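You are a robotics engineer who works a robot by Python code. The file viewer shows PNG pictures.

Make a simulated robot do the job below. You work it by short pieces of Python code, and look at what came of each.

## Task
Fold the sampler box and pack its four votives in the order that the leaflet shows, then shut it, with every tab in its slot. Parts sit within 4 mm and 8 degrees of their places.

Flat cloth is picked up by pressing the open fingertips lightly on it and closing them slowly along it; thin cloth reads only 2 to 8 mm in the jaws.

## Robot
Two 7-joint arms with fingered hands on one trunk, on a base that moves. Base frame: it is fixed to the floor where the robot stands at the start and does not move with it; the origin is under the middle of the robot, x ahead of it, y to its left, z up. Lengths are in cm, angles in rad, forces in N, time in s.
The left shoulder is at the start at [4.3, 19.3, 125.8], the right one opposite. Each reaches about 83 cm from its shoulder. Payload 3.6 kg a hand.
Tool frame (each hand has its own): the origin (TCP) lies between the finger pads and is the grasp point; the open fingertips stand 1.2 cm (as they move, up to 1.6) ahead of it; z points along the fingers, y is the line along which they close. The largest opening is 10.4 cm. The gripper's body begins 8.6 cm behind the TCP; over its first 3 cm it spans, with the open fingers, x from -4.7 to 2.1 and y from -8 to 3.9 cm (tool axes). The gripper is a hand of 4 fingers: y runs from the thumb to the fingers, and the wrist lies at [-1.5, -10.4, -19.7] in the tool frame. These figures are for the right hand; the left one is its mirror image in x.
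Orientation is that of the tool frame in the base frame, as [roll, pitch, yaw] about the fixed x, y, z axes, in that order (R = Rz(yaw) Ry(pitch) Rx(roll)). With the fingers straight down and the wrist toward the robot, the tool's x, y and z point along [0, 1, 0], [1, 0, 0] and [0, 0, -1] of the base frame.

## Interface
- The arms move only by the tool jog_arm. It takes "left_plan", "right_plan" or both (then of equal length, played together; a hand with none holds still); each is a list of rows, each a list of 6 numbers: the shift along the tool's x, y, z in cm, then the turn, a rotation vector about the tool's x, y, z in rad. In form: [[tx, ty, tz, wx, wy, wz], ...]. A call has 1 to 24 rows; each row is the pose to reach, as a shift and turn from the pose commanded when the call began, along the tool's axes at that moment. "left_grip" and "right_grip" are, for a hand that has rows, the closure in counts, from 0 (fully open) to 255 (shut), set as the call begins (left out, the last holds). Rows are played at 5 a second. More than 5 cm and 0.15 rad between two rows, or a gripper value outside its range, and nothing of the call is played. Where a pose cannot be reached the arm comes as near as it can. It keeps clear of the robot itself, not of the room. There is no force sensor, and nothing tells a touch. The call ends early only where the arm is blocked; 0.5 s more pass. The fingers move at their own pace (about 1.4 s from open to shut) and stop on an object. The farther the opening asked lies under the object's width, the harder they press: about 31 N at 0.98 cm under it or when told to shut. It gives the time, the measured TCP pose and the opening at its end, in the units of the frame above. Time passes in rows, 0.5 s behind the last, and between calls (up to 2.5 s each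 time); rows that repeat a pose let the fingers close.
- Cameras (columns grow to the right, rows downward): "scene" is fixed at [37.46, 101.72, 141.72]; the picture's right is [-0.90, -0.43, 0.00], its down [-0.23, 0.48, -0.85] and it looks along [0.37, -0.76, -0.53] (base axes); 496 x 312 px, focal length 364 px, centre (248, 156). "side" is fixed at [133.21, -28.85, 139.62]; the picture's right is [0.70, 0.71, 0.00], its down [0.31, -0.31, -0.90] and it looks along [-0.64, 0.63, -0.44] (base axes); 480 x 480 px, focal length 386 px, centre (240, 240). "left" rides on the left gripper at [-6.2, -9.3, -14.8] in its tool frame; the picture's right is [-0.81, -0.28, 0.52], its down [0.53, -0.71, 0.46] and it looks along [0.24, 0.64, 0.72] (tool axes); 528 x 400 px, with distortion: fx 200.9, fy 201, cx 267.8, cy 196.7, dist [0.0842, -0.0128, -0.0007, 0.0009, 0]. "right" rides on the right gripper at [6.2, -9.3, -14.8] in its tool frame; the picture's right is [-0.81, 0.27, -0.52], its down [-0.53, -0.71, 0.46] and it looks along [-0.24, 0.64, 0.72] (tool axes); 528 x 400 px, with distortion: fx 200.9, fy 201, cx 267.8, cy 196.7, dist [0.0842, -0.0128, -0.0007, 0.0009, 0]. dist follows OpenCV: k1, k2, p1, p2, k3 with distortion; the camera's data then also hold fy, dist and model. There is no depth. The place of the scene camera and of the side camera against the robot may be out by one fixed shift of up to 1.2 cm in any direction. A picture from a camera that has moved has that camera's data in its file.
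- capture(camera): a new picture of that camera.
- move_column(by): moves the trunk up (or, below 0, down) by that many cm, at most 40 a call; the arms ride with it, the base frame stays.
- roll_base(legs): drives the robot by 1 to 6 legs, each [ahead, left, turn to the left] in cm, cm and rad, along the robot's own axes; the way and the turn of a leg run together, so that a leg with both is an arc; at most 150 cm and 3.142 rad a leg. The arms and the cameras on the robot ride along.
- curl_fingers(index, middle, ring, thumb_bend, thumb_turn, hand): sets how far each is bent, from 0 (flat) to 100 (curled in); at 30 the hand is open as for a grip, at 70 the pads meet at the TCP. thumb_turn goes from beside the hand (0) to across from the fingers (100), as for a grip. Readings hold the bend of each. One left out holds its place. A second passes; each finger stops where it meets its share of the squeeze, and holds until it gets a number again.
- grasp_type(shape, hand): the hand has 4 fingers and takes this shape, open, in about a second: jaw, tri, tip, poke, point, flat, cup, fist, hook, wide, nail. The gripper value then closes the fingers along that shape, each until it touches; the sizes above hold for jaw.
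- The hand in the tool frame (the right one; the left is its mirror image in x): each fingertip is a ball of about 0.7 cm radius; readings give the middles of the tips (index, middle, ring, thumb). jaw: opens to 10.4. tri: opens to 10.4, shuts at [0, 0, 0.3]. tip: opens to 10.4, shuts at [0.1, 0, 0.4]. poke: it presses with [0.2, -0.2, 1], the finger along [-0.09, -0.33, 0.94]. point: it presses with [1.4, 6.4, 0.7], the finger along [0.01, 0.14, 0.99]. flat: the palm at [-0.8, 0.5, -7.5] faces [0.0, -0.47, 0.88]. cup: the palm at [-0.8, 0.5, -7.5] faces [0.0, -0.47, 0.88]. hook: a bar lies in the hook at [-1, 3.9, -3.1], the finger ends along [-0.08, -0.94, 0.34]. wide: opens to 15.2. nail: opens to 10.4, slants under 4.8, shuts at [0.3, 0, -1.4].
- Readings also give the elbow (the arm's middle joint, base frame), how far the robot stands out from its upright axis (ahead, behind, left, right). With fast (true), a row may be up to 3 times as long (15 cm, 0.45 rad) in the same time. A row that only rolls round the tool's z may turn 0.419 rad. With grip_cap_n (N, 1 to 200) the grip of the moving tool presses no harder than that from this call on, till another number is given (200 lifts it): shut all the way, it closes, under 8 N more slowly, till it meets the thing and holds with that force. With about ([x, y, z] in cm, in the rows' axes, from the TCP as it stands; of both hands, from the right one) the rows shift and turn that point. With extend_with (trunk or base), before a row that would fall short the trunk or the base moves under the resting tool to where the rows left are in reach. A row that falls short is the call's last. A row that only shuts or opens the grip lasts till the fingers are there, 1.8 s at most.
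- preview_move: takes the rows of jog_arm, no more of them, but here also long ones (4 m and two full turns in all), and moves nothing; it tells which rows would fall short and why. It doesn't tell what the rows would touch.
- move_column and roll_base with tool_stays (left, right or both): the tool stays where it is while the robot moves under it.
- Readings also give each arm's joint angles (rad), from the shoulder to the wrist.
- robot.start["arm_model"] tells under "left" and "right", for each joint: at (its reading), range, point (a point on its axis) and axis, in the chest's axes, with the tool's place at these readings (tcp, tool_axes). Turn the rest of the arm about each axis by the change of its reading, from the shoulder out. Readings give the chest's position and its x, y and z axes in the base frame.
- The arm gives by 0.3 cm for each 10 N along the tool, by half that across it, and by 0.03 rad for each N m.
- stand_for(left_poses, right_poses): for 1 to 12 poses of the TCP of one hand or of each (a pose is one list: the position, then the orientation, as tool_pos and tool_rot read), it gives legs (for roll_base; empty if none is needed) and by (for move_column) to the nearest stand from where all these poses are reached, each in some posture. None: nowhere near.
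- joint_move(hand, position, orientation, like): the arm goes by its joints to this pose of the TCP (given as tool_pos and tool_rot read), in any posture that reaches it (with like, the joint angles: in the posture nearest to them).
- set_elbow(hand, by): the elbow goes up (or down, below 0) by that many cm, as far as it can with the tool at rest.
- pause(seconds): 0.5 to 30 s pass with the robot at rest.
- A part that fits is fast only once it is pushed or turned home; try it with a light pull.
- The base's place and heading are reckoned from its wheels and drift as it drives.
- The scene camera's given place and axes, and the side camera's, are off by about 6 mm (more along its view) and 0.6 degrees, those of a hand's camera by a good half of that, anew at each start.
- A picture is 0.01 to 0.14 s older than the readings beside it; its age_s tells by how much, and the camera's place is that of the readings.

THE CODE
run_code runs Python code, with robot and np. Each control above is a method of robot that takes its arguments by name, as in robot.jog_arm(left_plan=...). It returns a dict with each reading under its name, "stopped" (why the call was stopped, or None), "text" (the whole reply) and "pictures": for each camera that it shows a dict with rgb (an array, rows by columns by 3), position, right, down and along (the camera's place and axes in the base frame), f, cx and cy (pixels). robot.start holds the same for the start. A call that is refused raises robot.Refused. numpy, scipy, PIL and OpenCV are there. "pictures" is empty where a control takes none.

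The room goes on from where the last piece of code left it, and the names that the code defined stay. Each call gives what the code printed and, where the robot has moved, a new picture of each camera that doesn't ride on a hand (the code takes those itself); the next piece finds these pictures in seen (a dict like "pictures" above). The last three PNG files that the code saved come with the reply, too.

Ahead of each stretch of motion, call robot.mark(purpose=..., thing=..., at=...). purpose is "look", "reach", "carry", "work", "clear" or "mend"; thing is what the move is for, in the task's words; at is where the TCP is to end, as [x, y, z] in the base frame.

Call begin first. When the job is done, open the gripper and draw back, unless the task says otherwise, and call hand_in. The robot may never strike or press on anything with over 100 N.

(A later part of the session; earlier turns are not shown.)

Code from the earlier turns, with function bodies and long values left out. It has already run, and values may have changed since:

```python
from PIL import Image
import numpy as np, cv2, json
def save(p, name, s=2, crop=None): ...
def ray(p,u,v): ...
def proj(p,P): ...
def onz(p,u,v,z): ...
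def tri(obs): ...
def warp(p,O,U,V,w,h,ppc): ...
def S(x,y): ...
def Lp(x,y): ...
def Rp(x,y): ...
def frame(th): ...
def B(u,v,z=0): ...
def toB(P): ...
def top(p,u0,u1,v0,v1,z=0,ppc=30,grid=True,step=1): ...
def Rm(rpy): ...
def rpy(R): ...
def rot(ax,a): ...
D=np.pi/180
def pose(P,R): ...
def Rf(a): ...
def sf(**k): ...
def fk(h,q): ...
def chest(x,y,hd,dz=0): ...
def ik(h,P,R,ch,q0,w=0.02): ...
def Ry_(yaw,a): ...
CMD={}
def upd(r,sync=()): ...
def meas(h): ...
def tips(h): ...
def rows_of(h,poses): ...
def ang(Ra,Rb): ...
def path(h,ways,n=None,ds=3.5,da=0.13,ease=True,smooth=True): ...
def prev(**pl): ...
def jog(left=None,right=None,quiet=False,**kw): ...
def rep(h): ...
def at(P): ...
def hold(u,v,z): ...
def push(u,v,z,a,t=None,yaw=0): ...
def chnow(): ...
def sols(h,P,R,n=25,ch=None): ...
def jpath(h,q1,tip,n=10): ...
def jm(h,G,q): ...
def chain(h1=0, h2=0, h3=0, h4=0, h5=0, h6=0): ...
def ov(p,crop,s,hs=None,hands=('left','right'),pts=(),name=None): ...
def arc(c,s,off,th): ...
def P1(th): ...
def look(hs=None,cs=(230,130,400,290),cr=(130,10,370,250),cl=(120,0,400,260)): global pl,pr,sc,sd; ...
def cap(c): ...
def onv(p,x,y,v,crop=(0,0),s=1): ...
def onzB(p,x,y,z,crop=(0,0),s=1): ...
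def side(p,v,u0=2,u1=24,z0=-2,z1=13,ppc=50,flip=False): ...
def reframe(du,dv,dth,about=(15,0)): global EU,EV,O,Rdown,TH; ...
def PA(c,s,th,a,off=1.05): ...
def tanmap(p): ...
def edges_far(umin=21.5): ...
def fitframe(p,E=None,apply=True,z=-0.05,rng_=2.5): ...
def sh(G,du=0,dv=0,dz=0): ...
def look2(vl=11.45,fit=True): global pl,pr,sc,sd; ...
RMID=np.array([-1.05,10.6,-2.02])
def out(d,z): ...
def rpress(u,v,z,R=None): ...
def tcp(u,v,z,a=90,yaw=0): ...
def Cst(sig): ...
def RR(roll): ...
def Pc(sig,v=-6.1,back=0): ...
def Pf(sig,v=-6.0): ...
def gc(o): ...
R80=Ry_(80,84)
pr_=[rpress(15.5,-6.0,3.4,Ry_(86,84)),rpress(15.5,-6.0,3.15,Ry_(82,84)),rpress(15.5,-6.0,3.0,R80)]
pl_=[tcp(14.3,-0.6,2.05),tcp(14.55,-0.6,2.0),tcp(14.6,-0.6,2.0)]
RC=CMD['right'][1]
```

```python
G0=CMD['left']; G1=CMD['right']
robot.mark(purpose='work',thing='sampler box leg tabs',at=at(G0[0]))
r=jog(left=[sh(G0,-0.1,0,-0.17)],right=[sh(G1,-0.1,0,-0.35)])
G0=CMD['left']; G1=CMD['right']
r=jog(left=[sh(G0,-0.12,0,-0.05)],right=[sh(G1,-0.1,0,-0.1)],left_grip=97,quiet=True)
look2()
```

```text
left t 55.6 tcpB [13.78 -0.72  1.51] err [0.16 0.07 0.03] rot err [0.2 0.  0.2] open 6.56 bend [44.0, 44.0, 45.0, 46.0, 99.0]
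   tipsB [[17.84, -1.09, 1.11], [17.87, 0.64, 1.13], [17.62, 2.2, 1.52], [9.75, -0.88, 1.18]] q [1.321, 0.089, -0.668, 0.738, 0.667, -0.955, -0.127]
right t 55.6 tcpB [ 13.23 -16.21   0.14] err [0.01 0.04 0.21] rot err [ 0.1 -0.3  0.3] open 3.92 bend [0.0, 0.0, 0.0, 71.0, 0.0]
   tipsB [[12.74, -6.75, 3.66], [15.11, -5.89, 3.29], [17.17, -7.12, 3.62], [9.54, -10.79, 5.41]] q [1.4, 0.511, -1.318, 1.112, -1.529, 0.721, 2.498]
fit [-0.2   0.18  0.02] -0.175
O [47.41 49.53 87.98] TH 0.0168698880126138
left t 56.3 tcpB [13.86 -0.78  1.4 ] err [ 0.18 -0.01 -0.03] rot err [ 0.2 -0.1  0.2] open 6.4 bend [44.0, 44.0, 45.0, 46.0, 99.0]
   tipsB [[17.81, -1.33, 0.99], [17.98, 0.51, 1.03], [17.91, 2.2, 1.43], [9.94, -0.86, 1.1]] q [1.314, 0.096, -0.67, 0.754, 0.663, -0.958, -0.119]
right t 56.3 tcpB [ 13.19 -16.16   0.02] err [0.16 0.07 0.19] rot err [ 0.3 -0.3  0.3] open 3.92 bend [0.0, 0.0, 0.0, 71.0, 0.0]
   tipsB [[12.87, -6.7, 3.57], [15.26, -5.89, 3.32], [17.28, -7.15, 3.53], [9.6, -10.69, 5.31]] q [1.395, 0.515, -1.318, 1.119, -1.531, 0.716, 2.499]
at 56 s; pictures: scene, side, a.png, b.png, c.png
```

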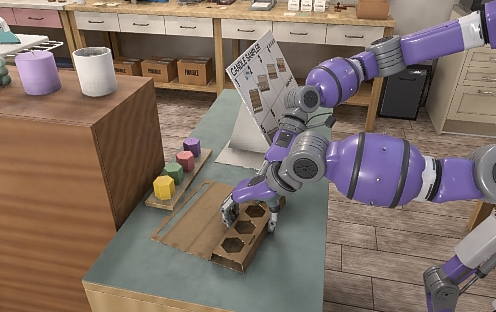

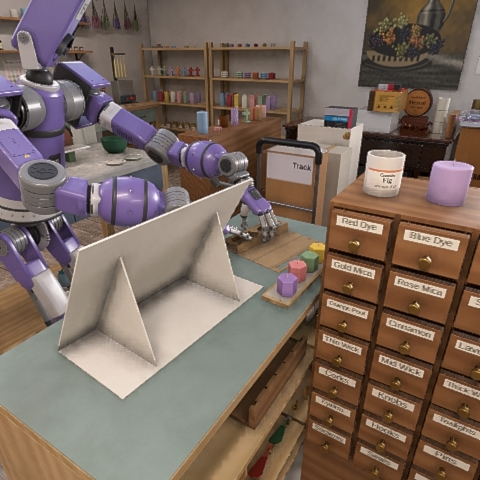

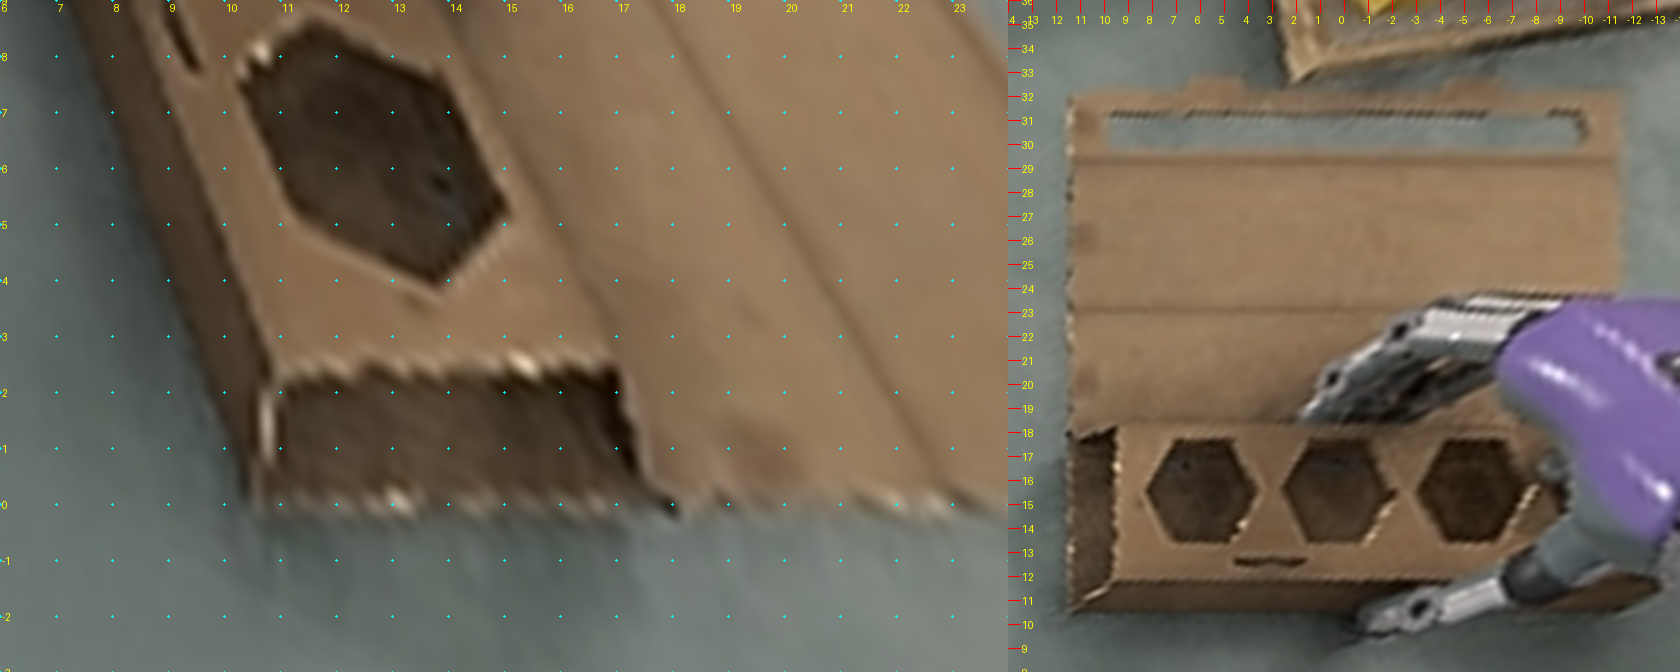

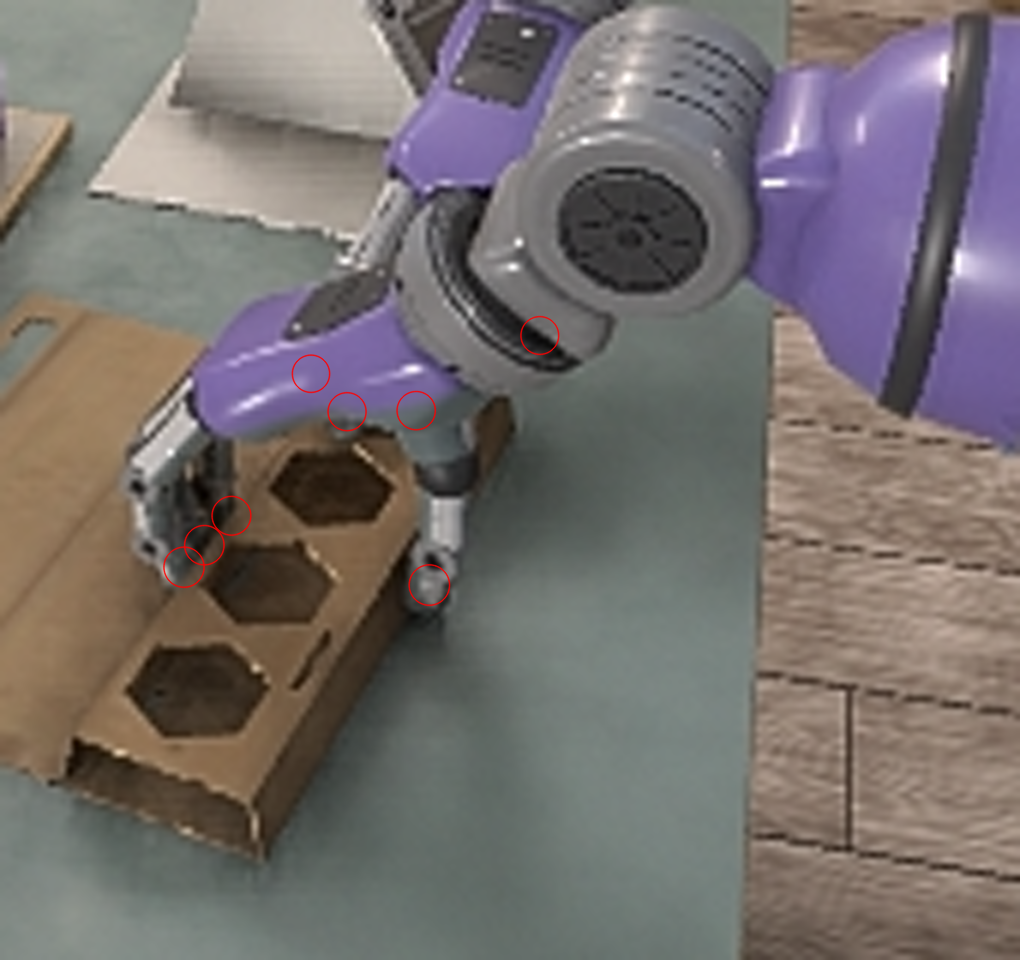

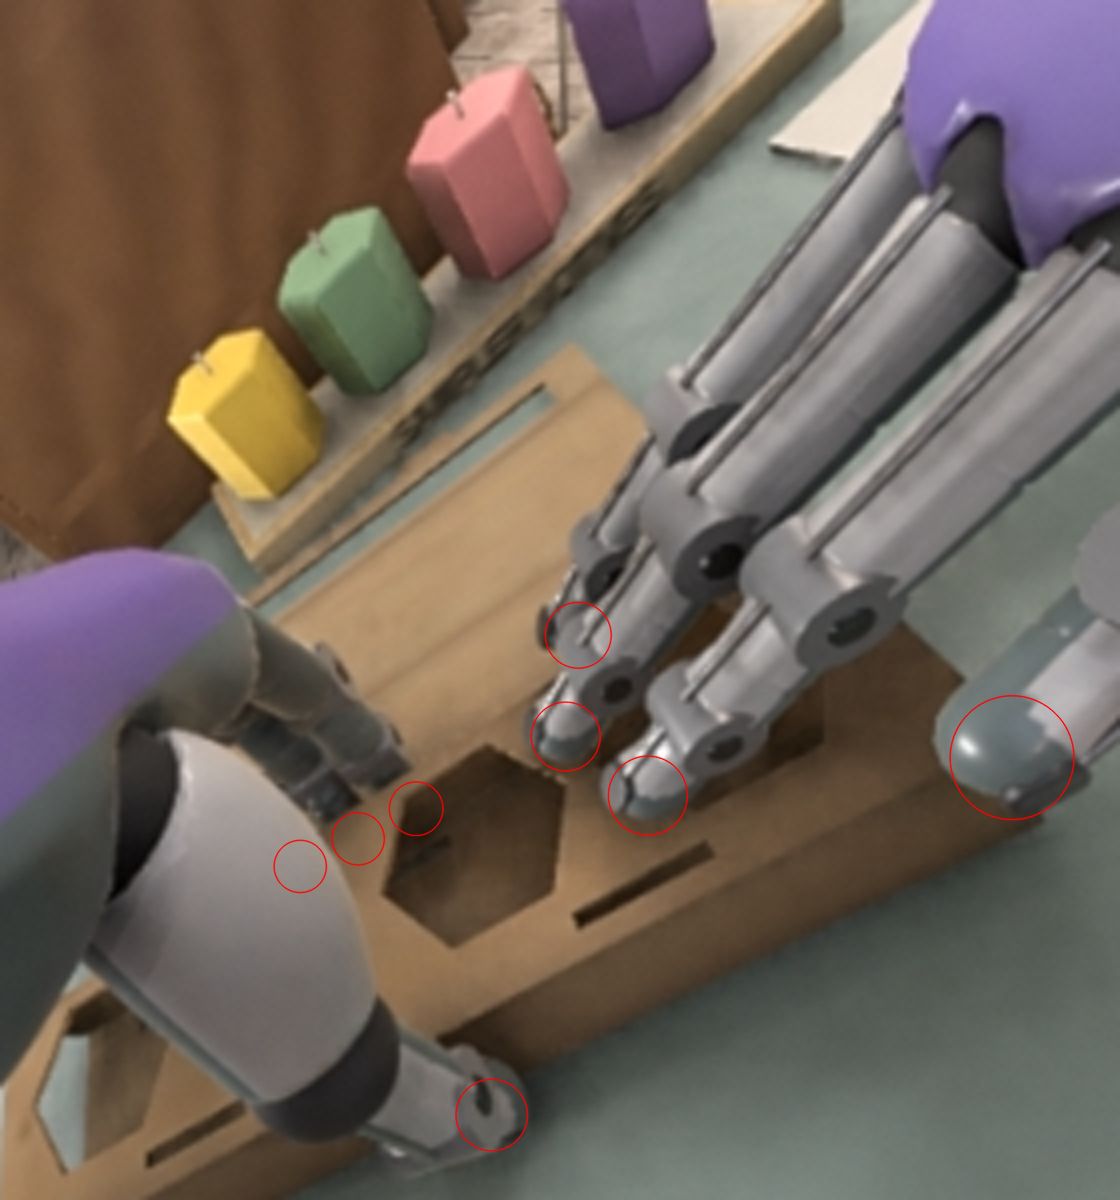

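```python
G0=CMD['left']; G1=CMD['right']
r=jog(left=[sh(G0,-0.15,0,0.0),sh(G0,-0.3,0,0.0)],right=[sh(G1,-0.1,0,-0.05),sh(G1,-0.2,0,-0.1)],left_grip=113,quiet=True)
look2()
```

```text
fit [ 0.47 -0.02 -0.  ] -0.173
O [47.88 49.6  87.98] TH 0.0137467513395381
left t 57.2 tcpB [12.99 -0.72  1.4 ] err [ 0.07  0.07 -0.03] rot err [0.3 0.  0.2] open 5.18 bend [50.0, 48.0, 48.0, 51.0, 100.0]
   tipsB [[16.3, -1.23, 0.96], [16.44, 0.41, 1.09], [16.62, 2.24, 1.33], [9.8, -0.71, 1.05]] q [1.299, 0.108, -0.672, 0.787, 0.658, -0.97, -0.106]
right t 57.2 tcpB [ 12.45 -16.14  -0.04] err [0.04 0.1  0.23] rot err [ 0.4 -0.3  0.2] open 3.92 bend [0.0, 0.0, 0.0, 71.0, 0.0]
   tipsB [[12.12, -6.7, 3.53], [14.51, -5.83, 3.18], [16.53, -7.13, 3.49], [8.85, -10.69, 5.26]] q [1.393, 0.517, -1.319, 1.129, -1.538, 0.709, 2.51]
at 58 s; pictures: scene, side, a.png, b.png, c.png
```

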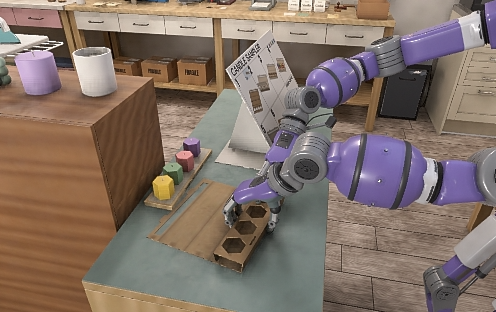

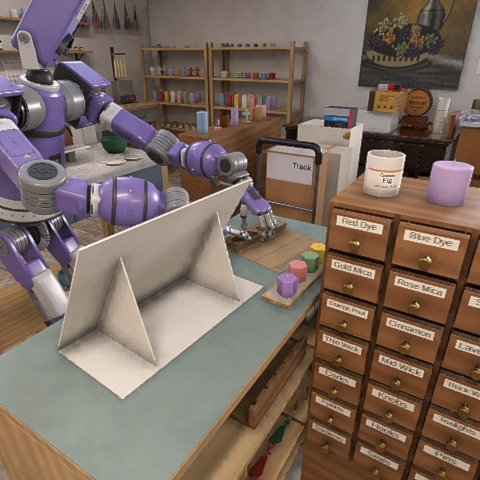

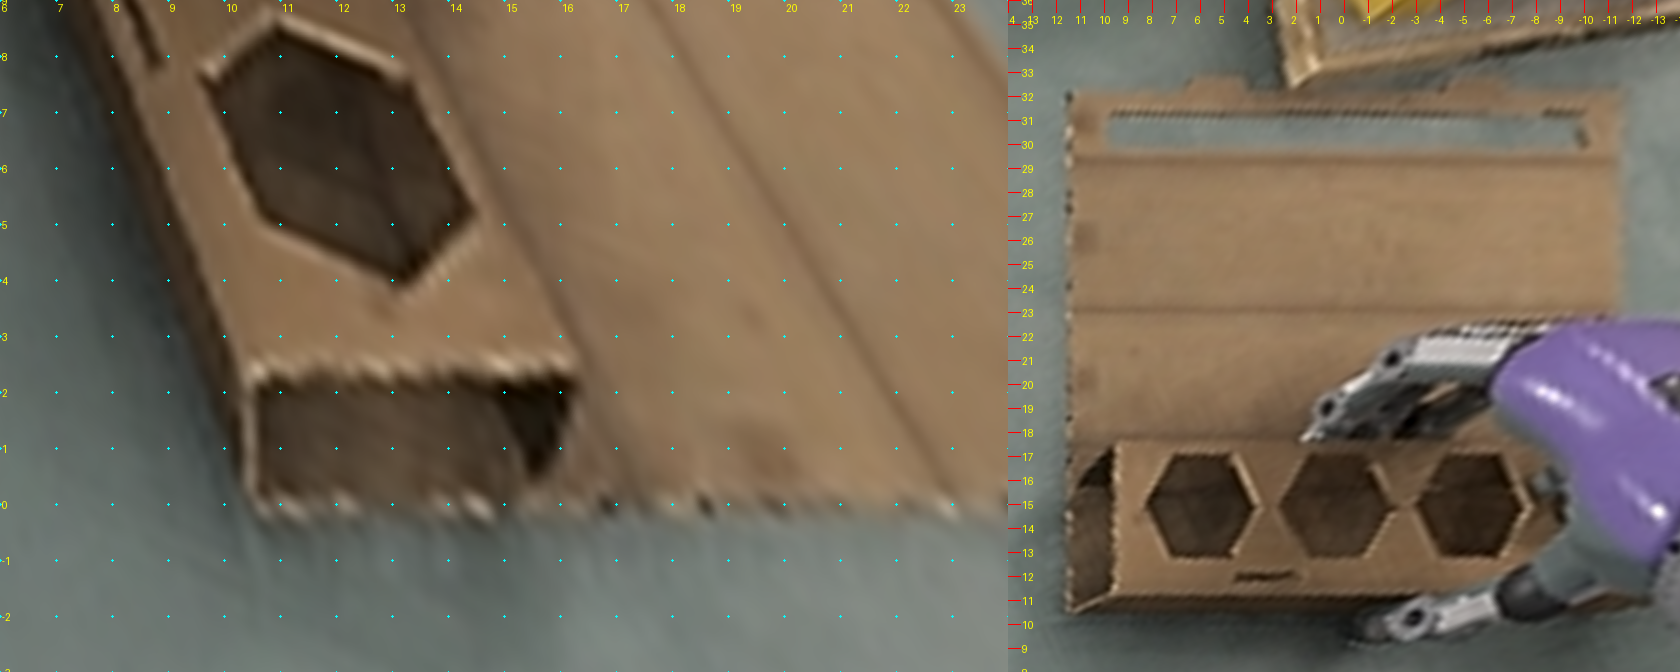

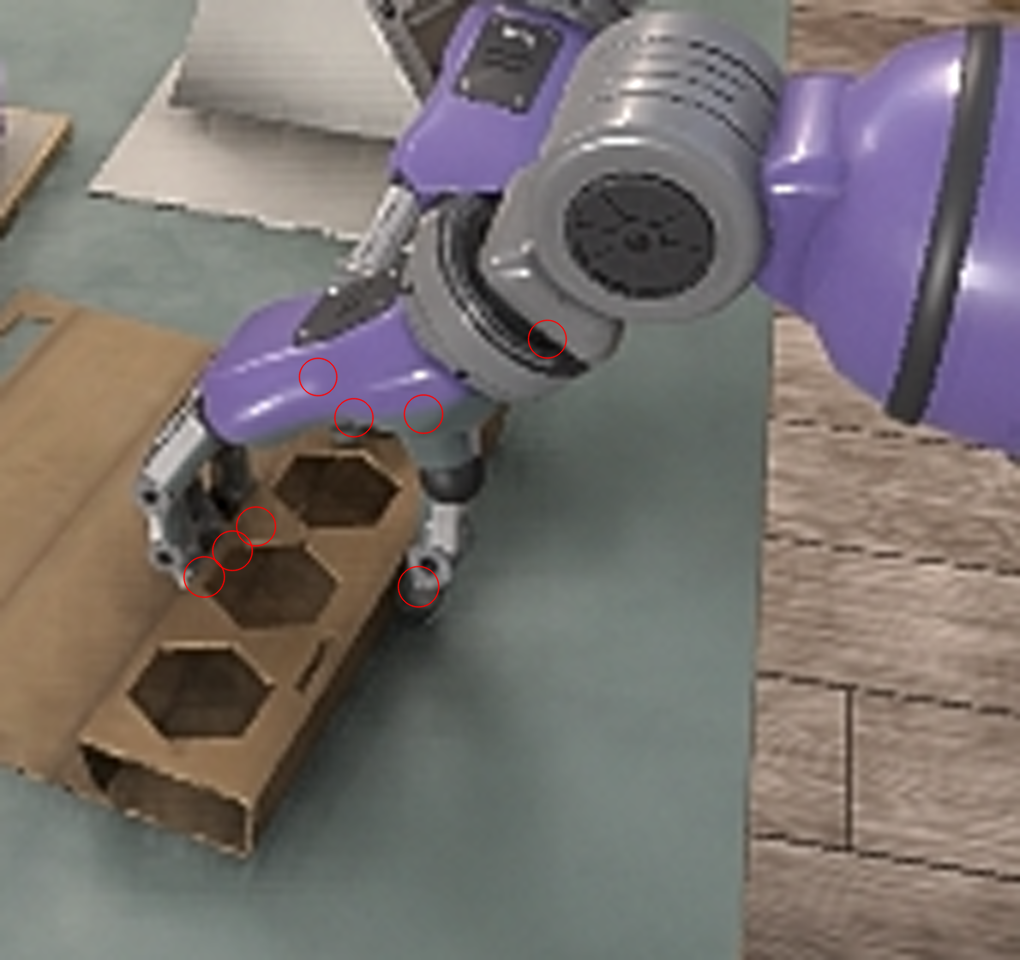

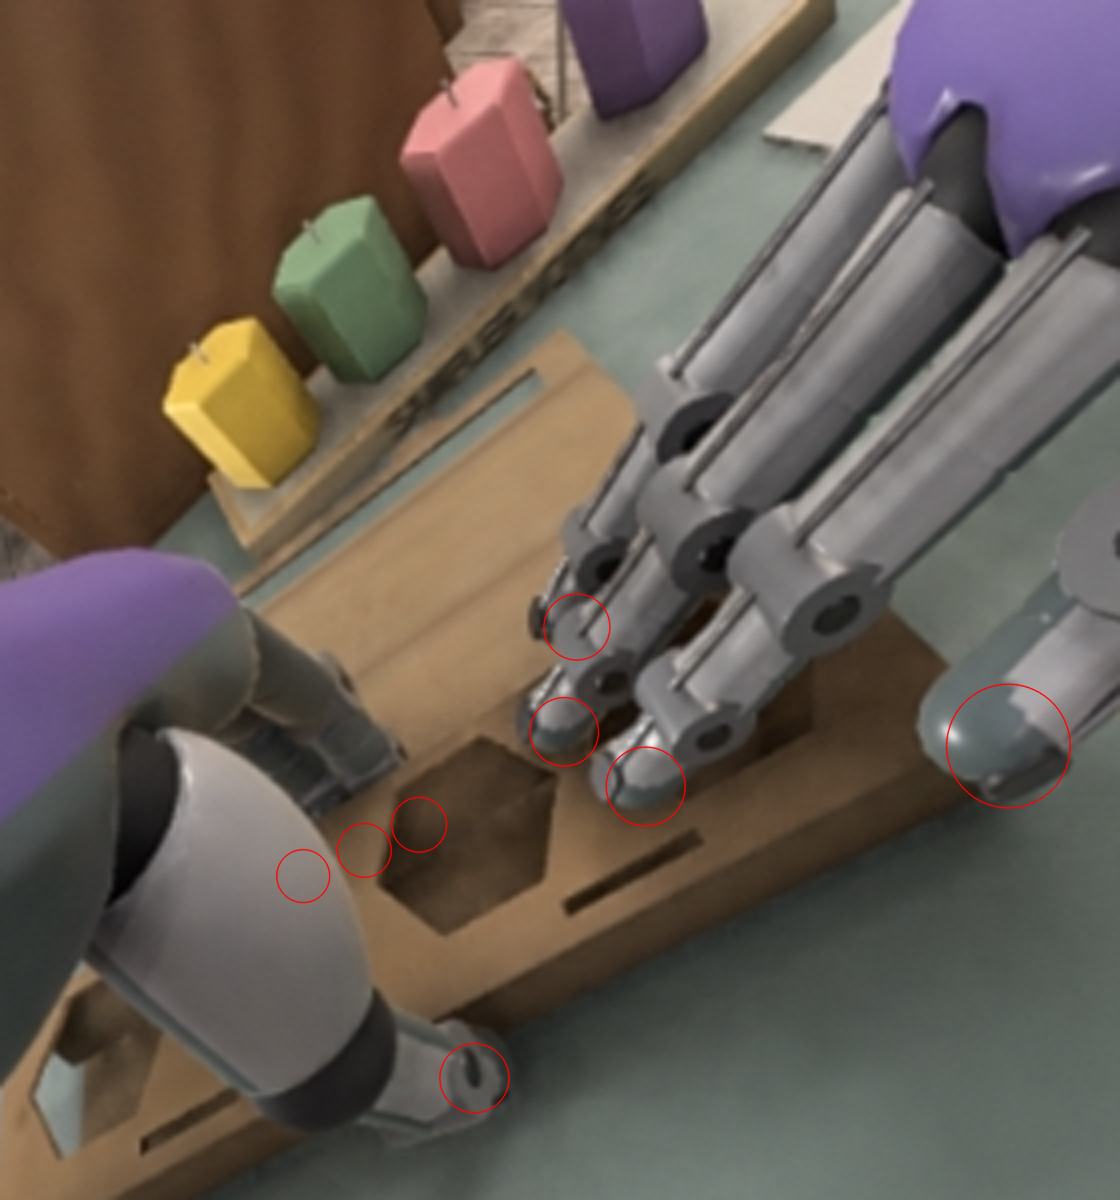

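```python
G0=CMD['left']; G1=CMD['right']
r=jog(left=[sh(G0,0.05,0,-0.05),sh(G0,0.1,0,-0.05)],right=[sh(G1,0.05,0,-0.25),sh(G1,0.1,0,-0.45)],quiet=True)
look2()
```

```text
fit [-0.24  0.13  0.02] -0.177
O [47.64 49.24 87.98] TH 0.033364054684057995
left t 59.1 tcpB [13.28 -0.86  1.45] err [ 0.05 -0.17  0.07] rot err [ 0.2 -0.1  0.2] open 5.73 bend [48.0, 48.0, 48.0, 48.0, 100.0]
   tipsB [[16.95, -1.45, 1.06], [16.9, 0.34, 1.11], [16.98, 1.84, 1.52], [9.65, -0.93, 1.12]] q [1.302, 0.105, -0.67, 0.78, 0.66, -0.967, -0.11]
right t 59.1 tcpB [ 12.6  -16.01  -0.27] err [0.16 0.13 0.45] rot err [ 0.7 -0.2  0.2] open 3.92 bend [0.0, 0.0, 0.0, 71.0, 0.0]
   tipsB [[12.44, -6.76, 3.31], [14.72, -5.57, 3.46], [16.86, -7.09, 3.29], [9.11, -10.5, 5.06]] q [1.388, 0.51, -1.314, 1.11, -1.525, 0.707, 2.487]
at 59 s; pictures: scene, side, a.png, b.png, c.png
```

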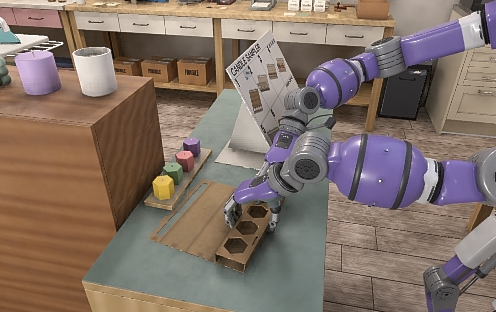

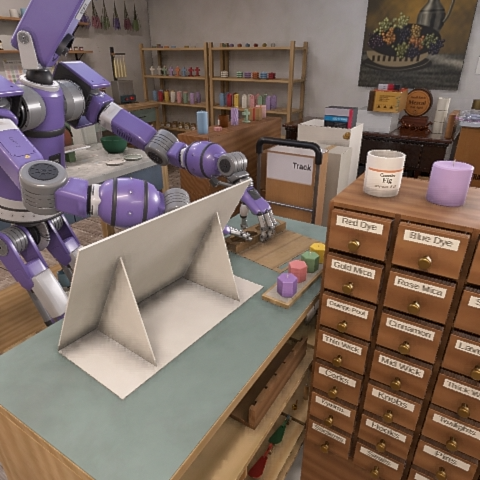

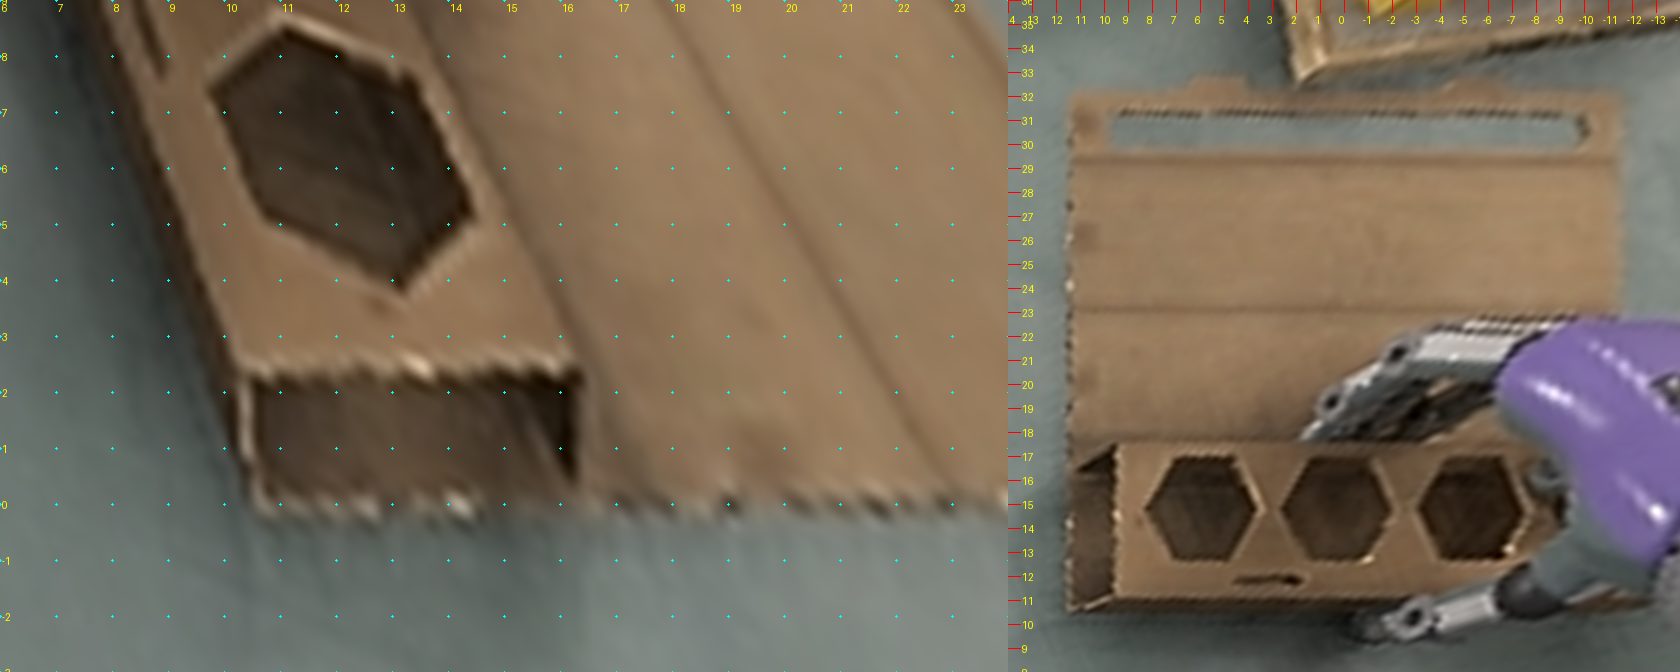

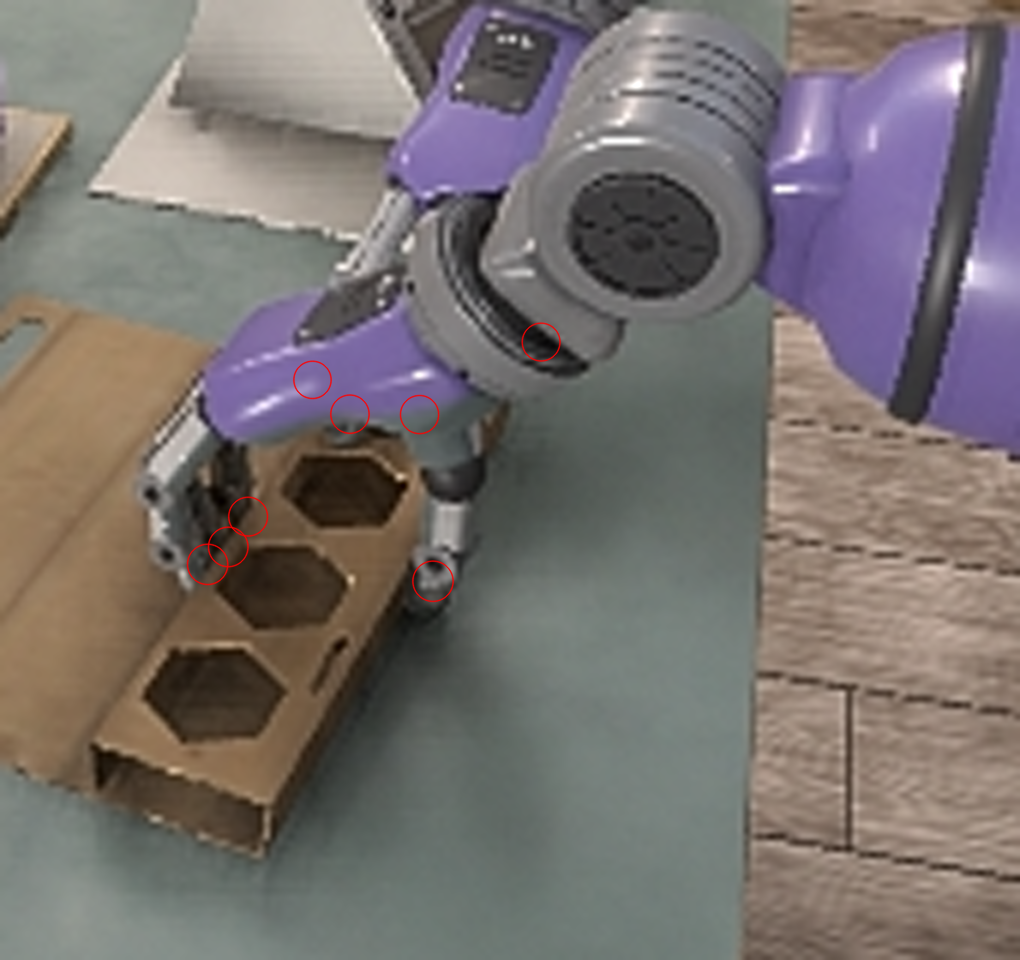

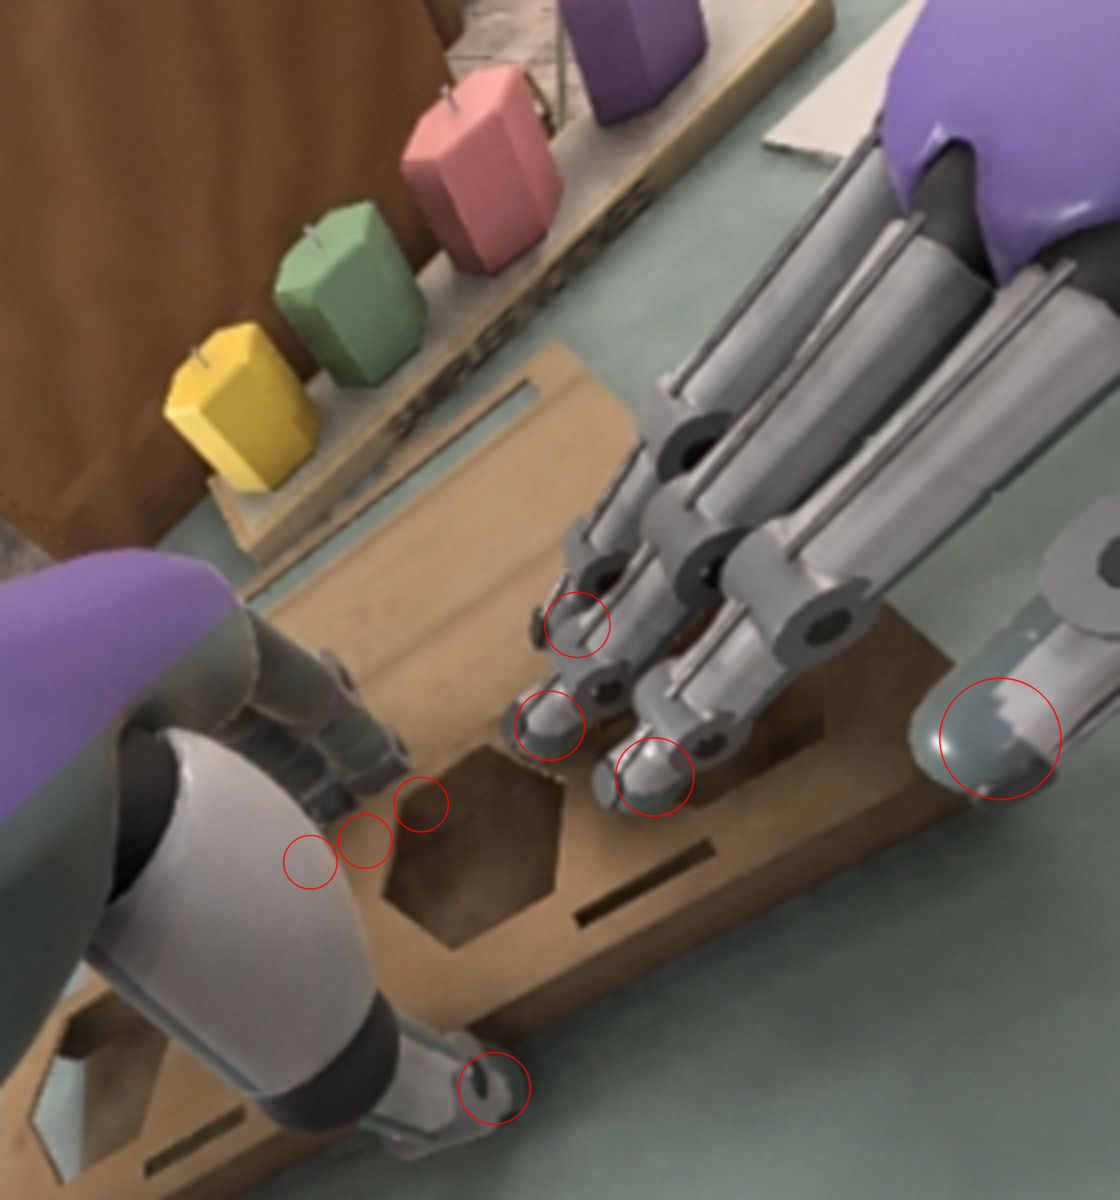

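```python
G0=CMD['left']; G1=CMD['right']
r=jog(left=[sh(G0,0.1,0,0),sh(G0,0.2,0,0)],right=[sh(G1,0.1,0,0),sh(G1,0.2,0,0)],left_grip=105,quiet=True)
look2()
```

```text
fit [ 0.08 -0.05 -0.01] -0.175
O [47.72 49.35 87.98] TH 0.027101730362433935
left t 60.0 tcpB [13.5  -0.75  1.33] err [ 0.14 -0.03 -0.05] rot err [ 0.2 -0.1  0.2] open 6.1 bend [47.0, 47.0, 46.0, 46.0, 99.0]
   tipsB [[17.17, -1.31, 0.94], [17.32, 0.36, 0.97], [17.32, 2.01, 1.42], [9.65, -0.82, 0.96]] q [1.314, 0.094, -0.668, 0.749, 0.665, -0.956, -0.122]
right t 60.0 tcpB [ 12.71 -15.96  -0.4 ] err [0.05 0.2  0.32] rot err [ 0.9 -0.4  0.2] open 3.94 bend [0.0, 0.0, 0.0, 71.0, 0.0]
   tipsB [[12.53, -6.43, 3.37], [14.79, -5.58, 3.19], [16.91, -7.04, 3.21], [9.18, -10.5, 4.94]] q [1.386, 0.503, -1.307, 1.094, -1.515, 0.709, 2.47]
at 60 s; pictures: scene, side, a.png, b.png, c.png
```

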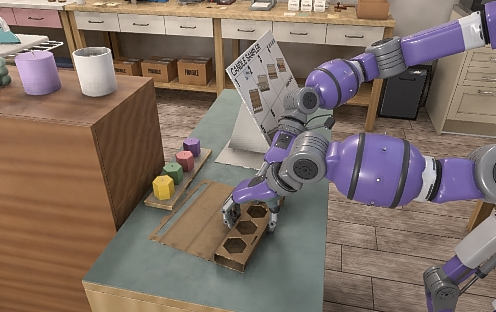

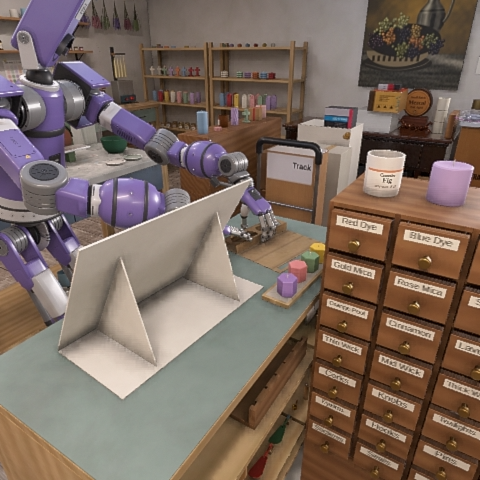

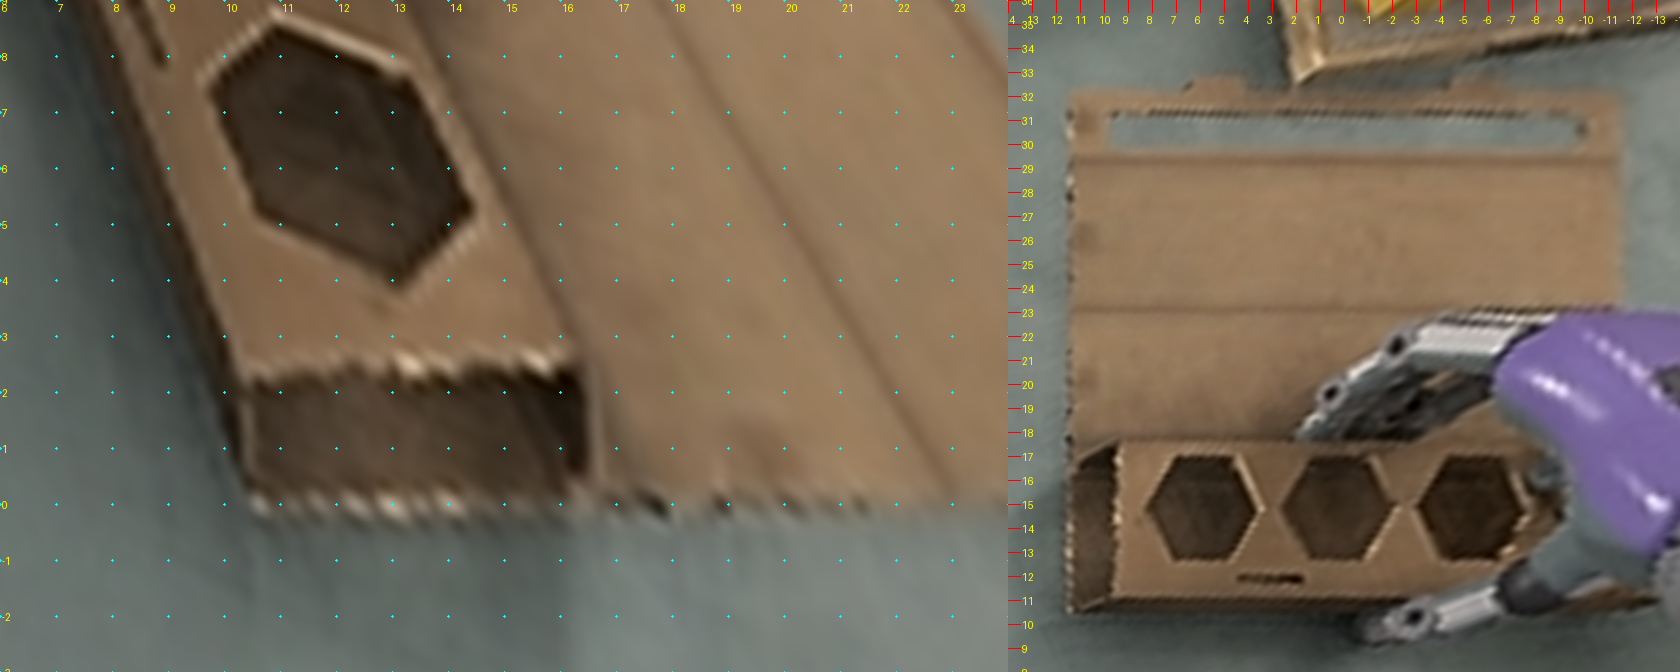

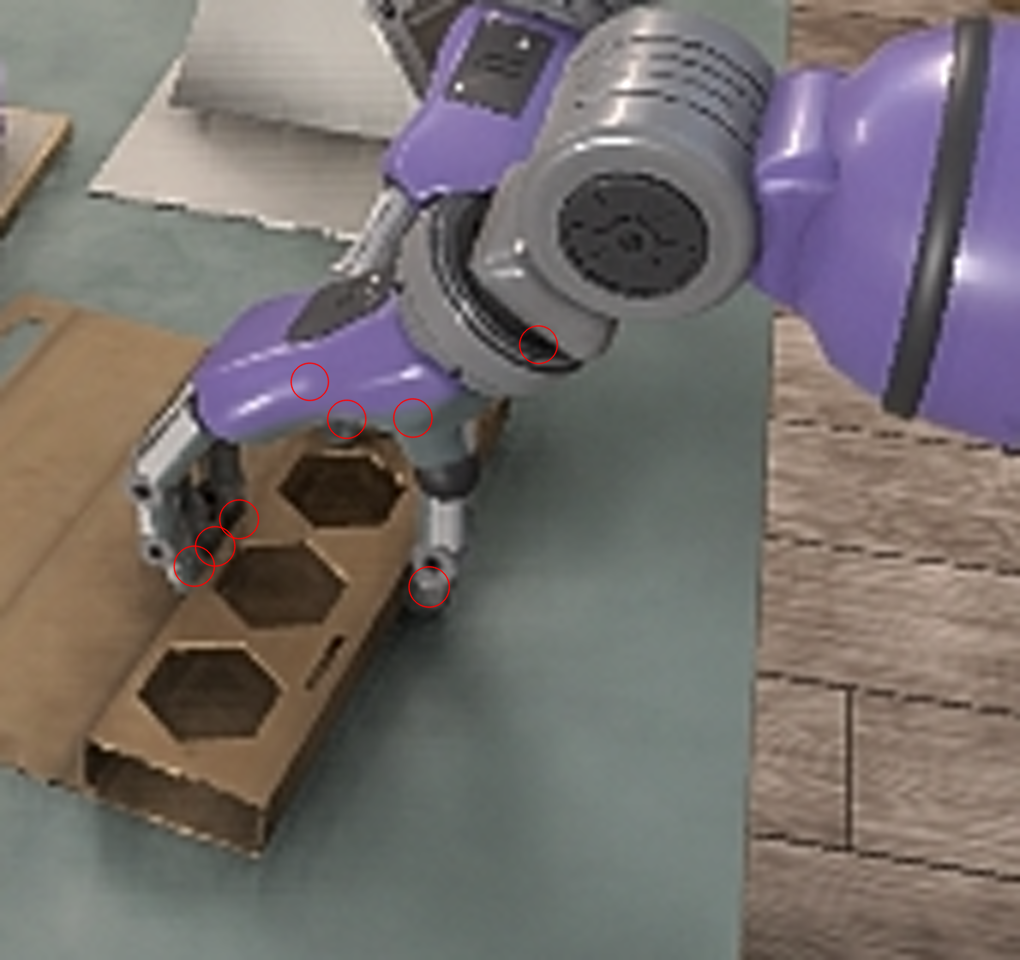

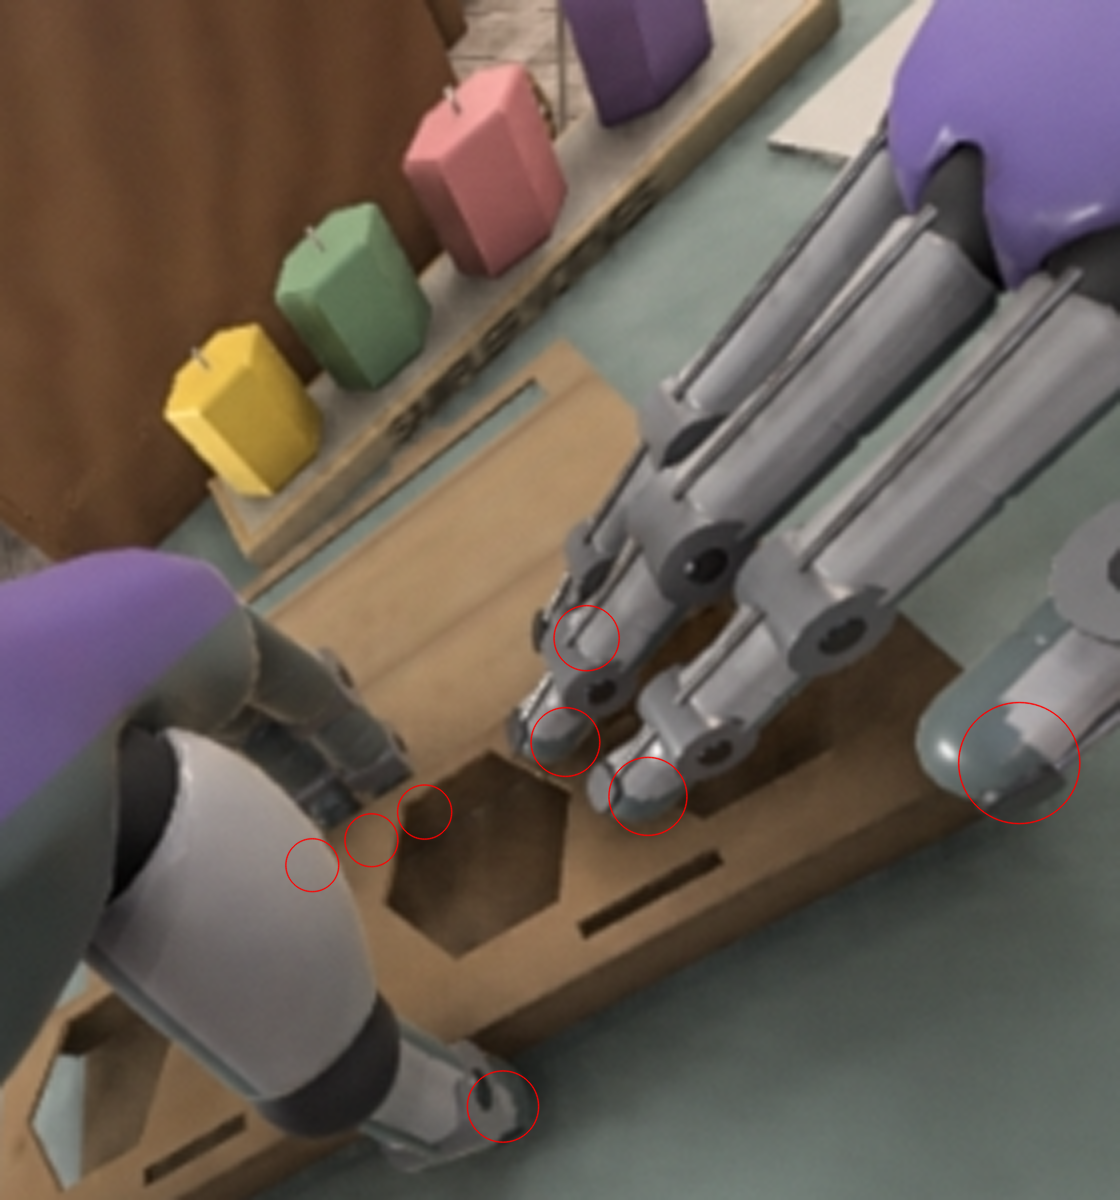

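```python
pl=cap('left'); pr=cap('right'); sc=cap('scene')
def enh(p,crop,s,name,g=0.55):
    a=p['rgb'][crop[1]:crop[3],crop[0]:crop[2]].astype(float)/255; a=(a-a.min())/(a.max()-a.min()); a=(a**g*255).astype(np.uint8)
    Image.fromarray(cv2.resize(a,None,fx=s,fy=s,interpolation=cv2.INTER_CUBIC)).save(name)
enh(pl,(240,160,380,260),10,'a.png'); enh(sc,(205,215,275,280),16,'b.png'); enh(pr,(180,80,340,220),8,'c.png',0.8)
```

```text
at 60 s; pictures: a.png, b.png, c.png
```

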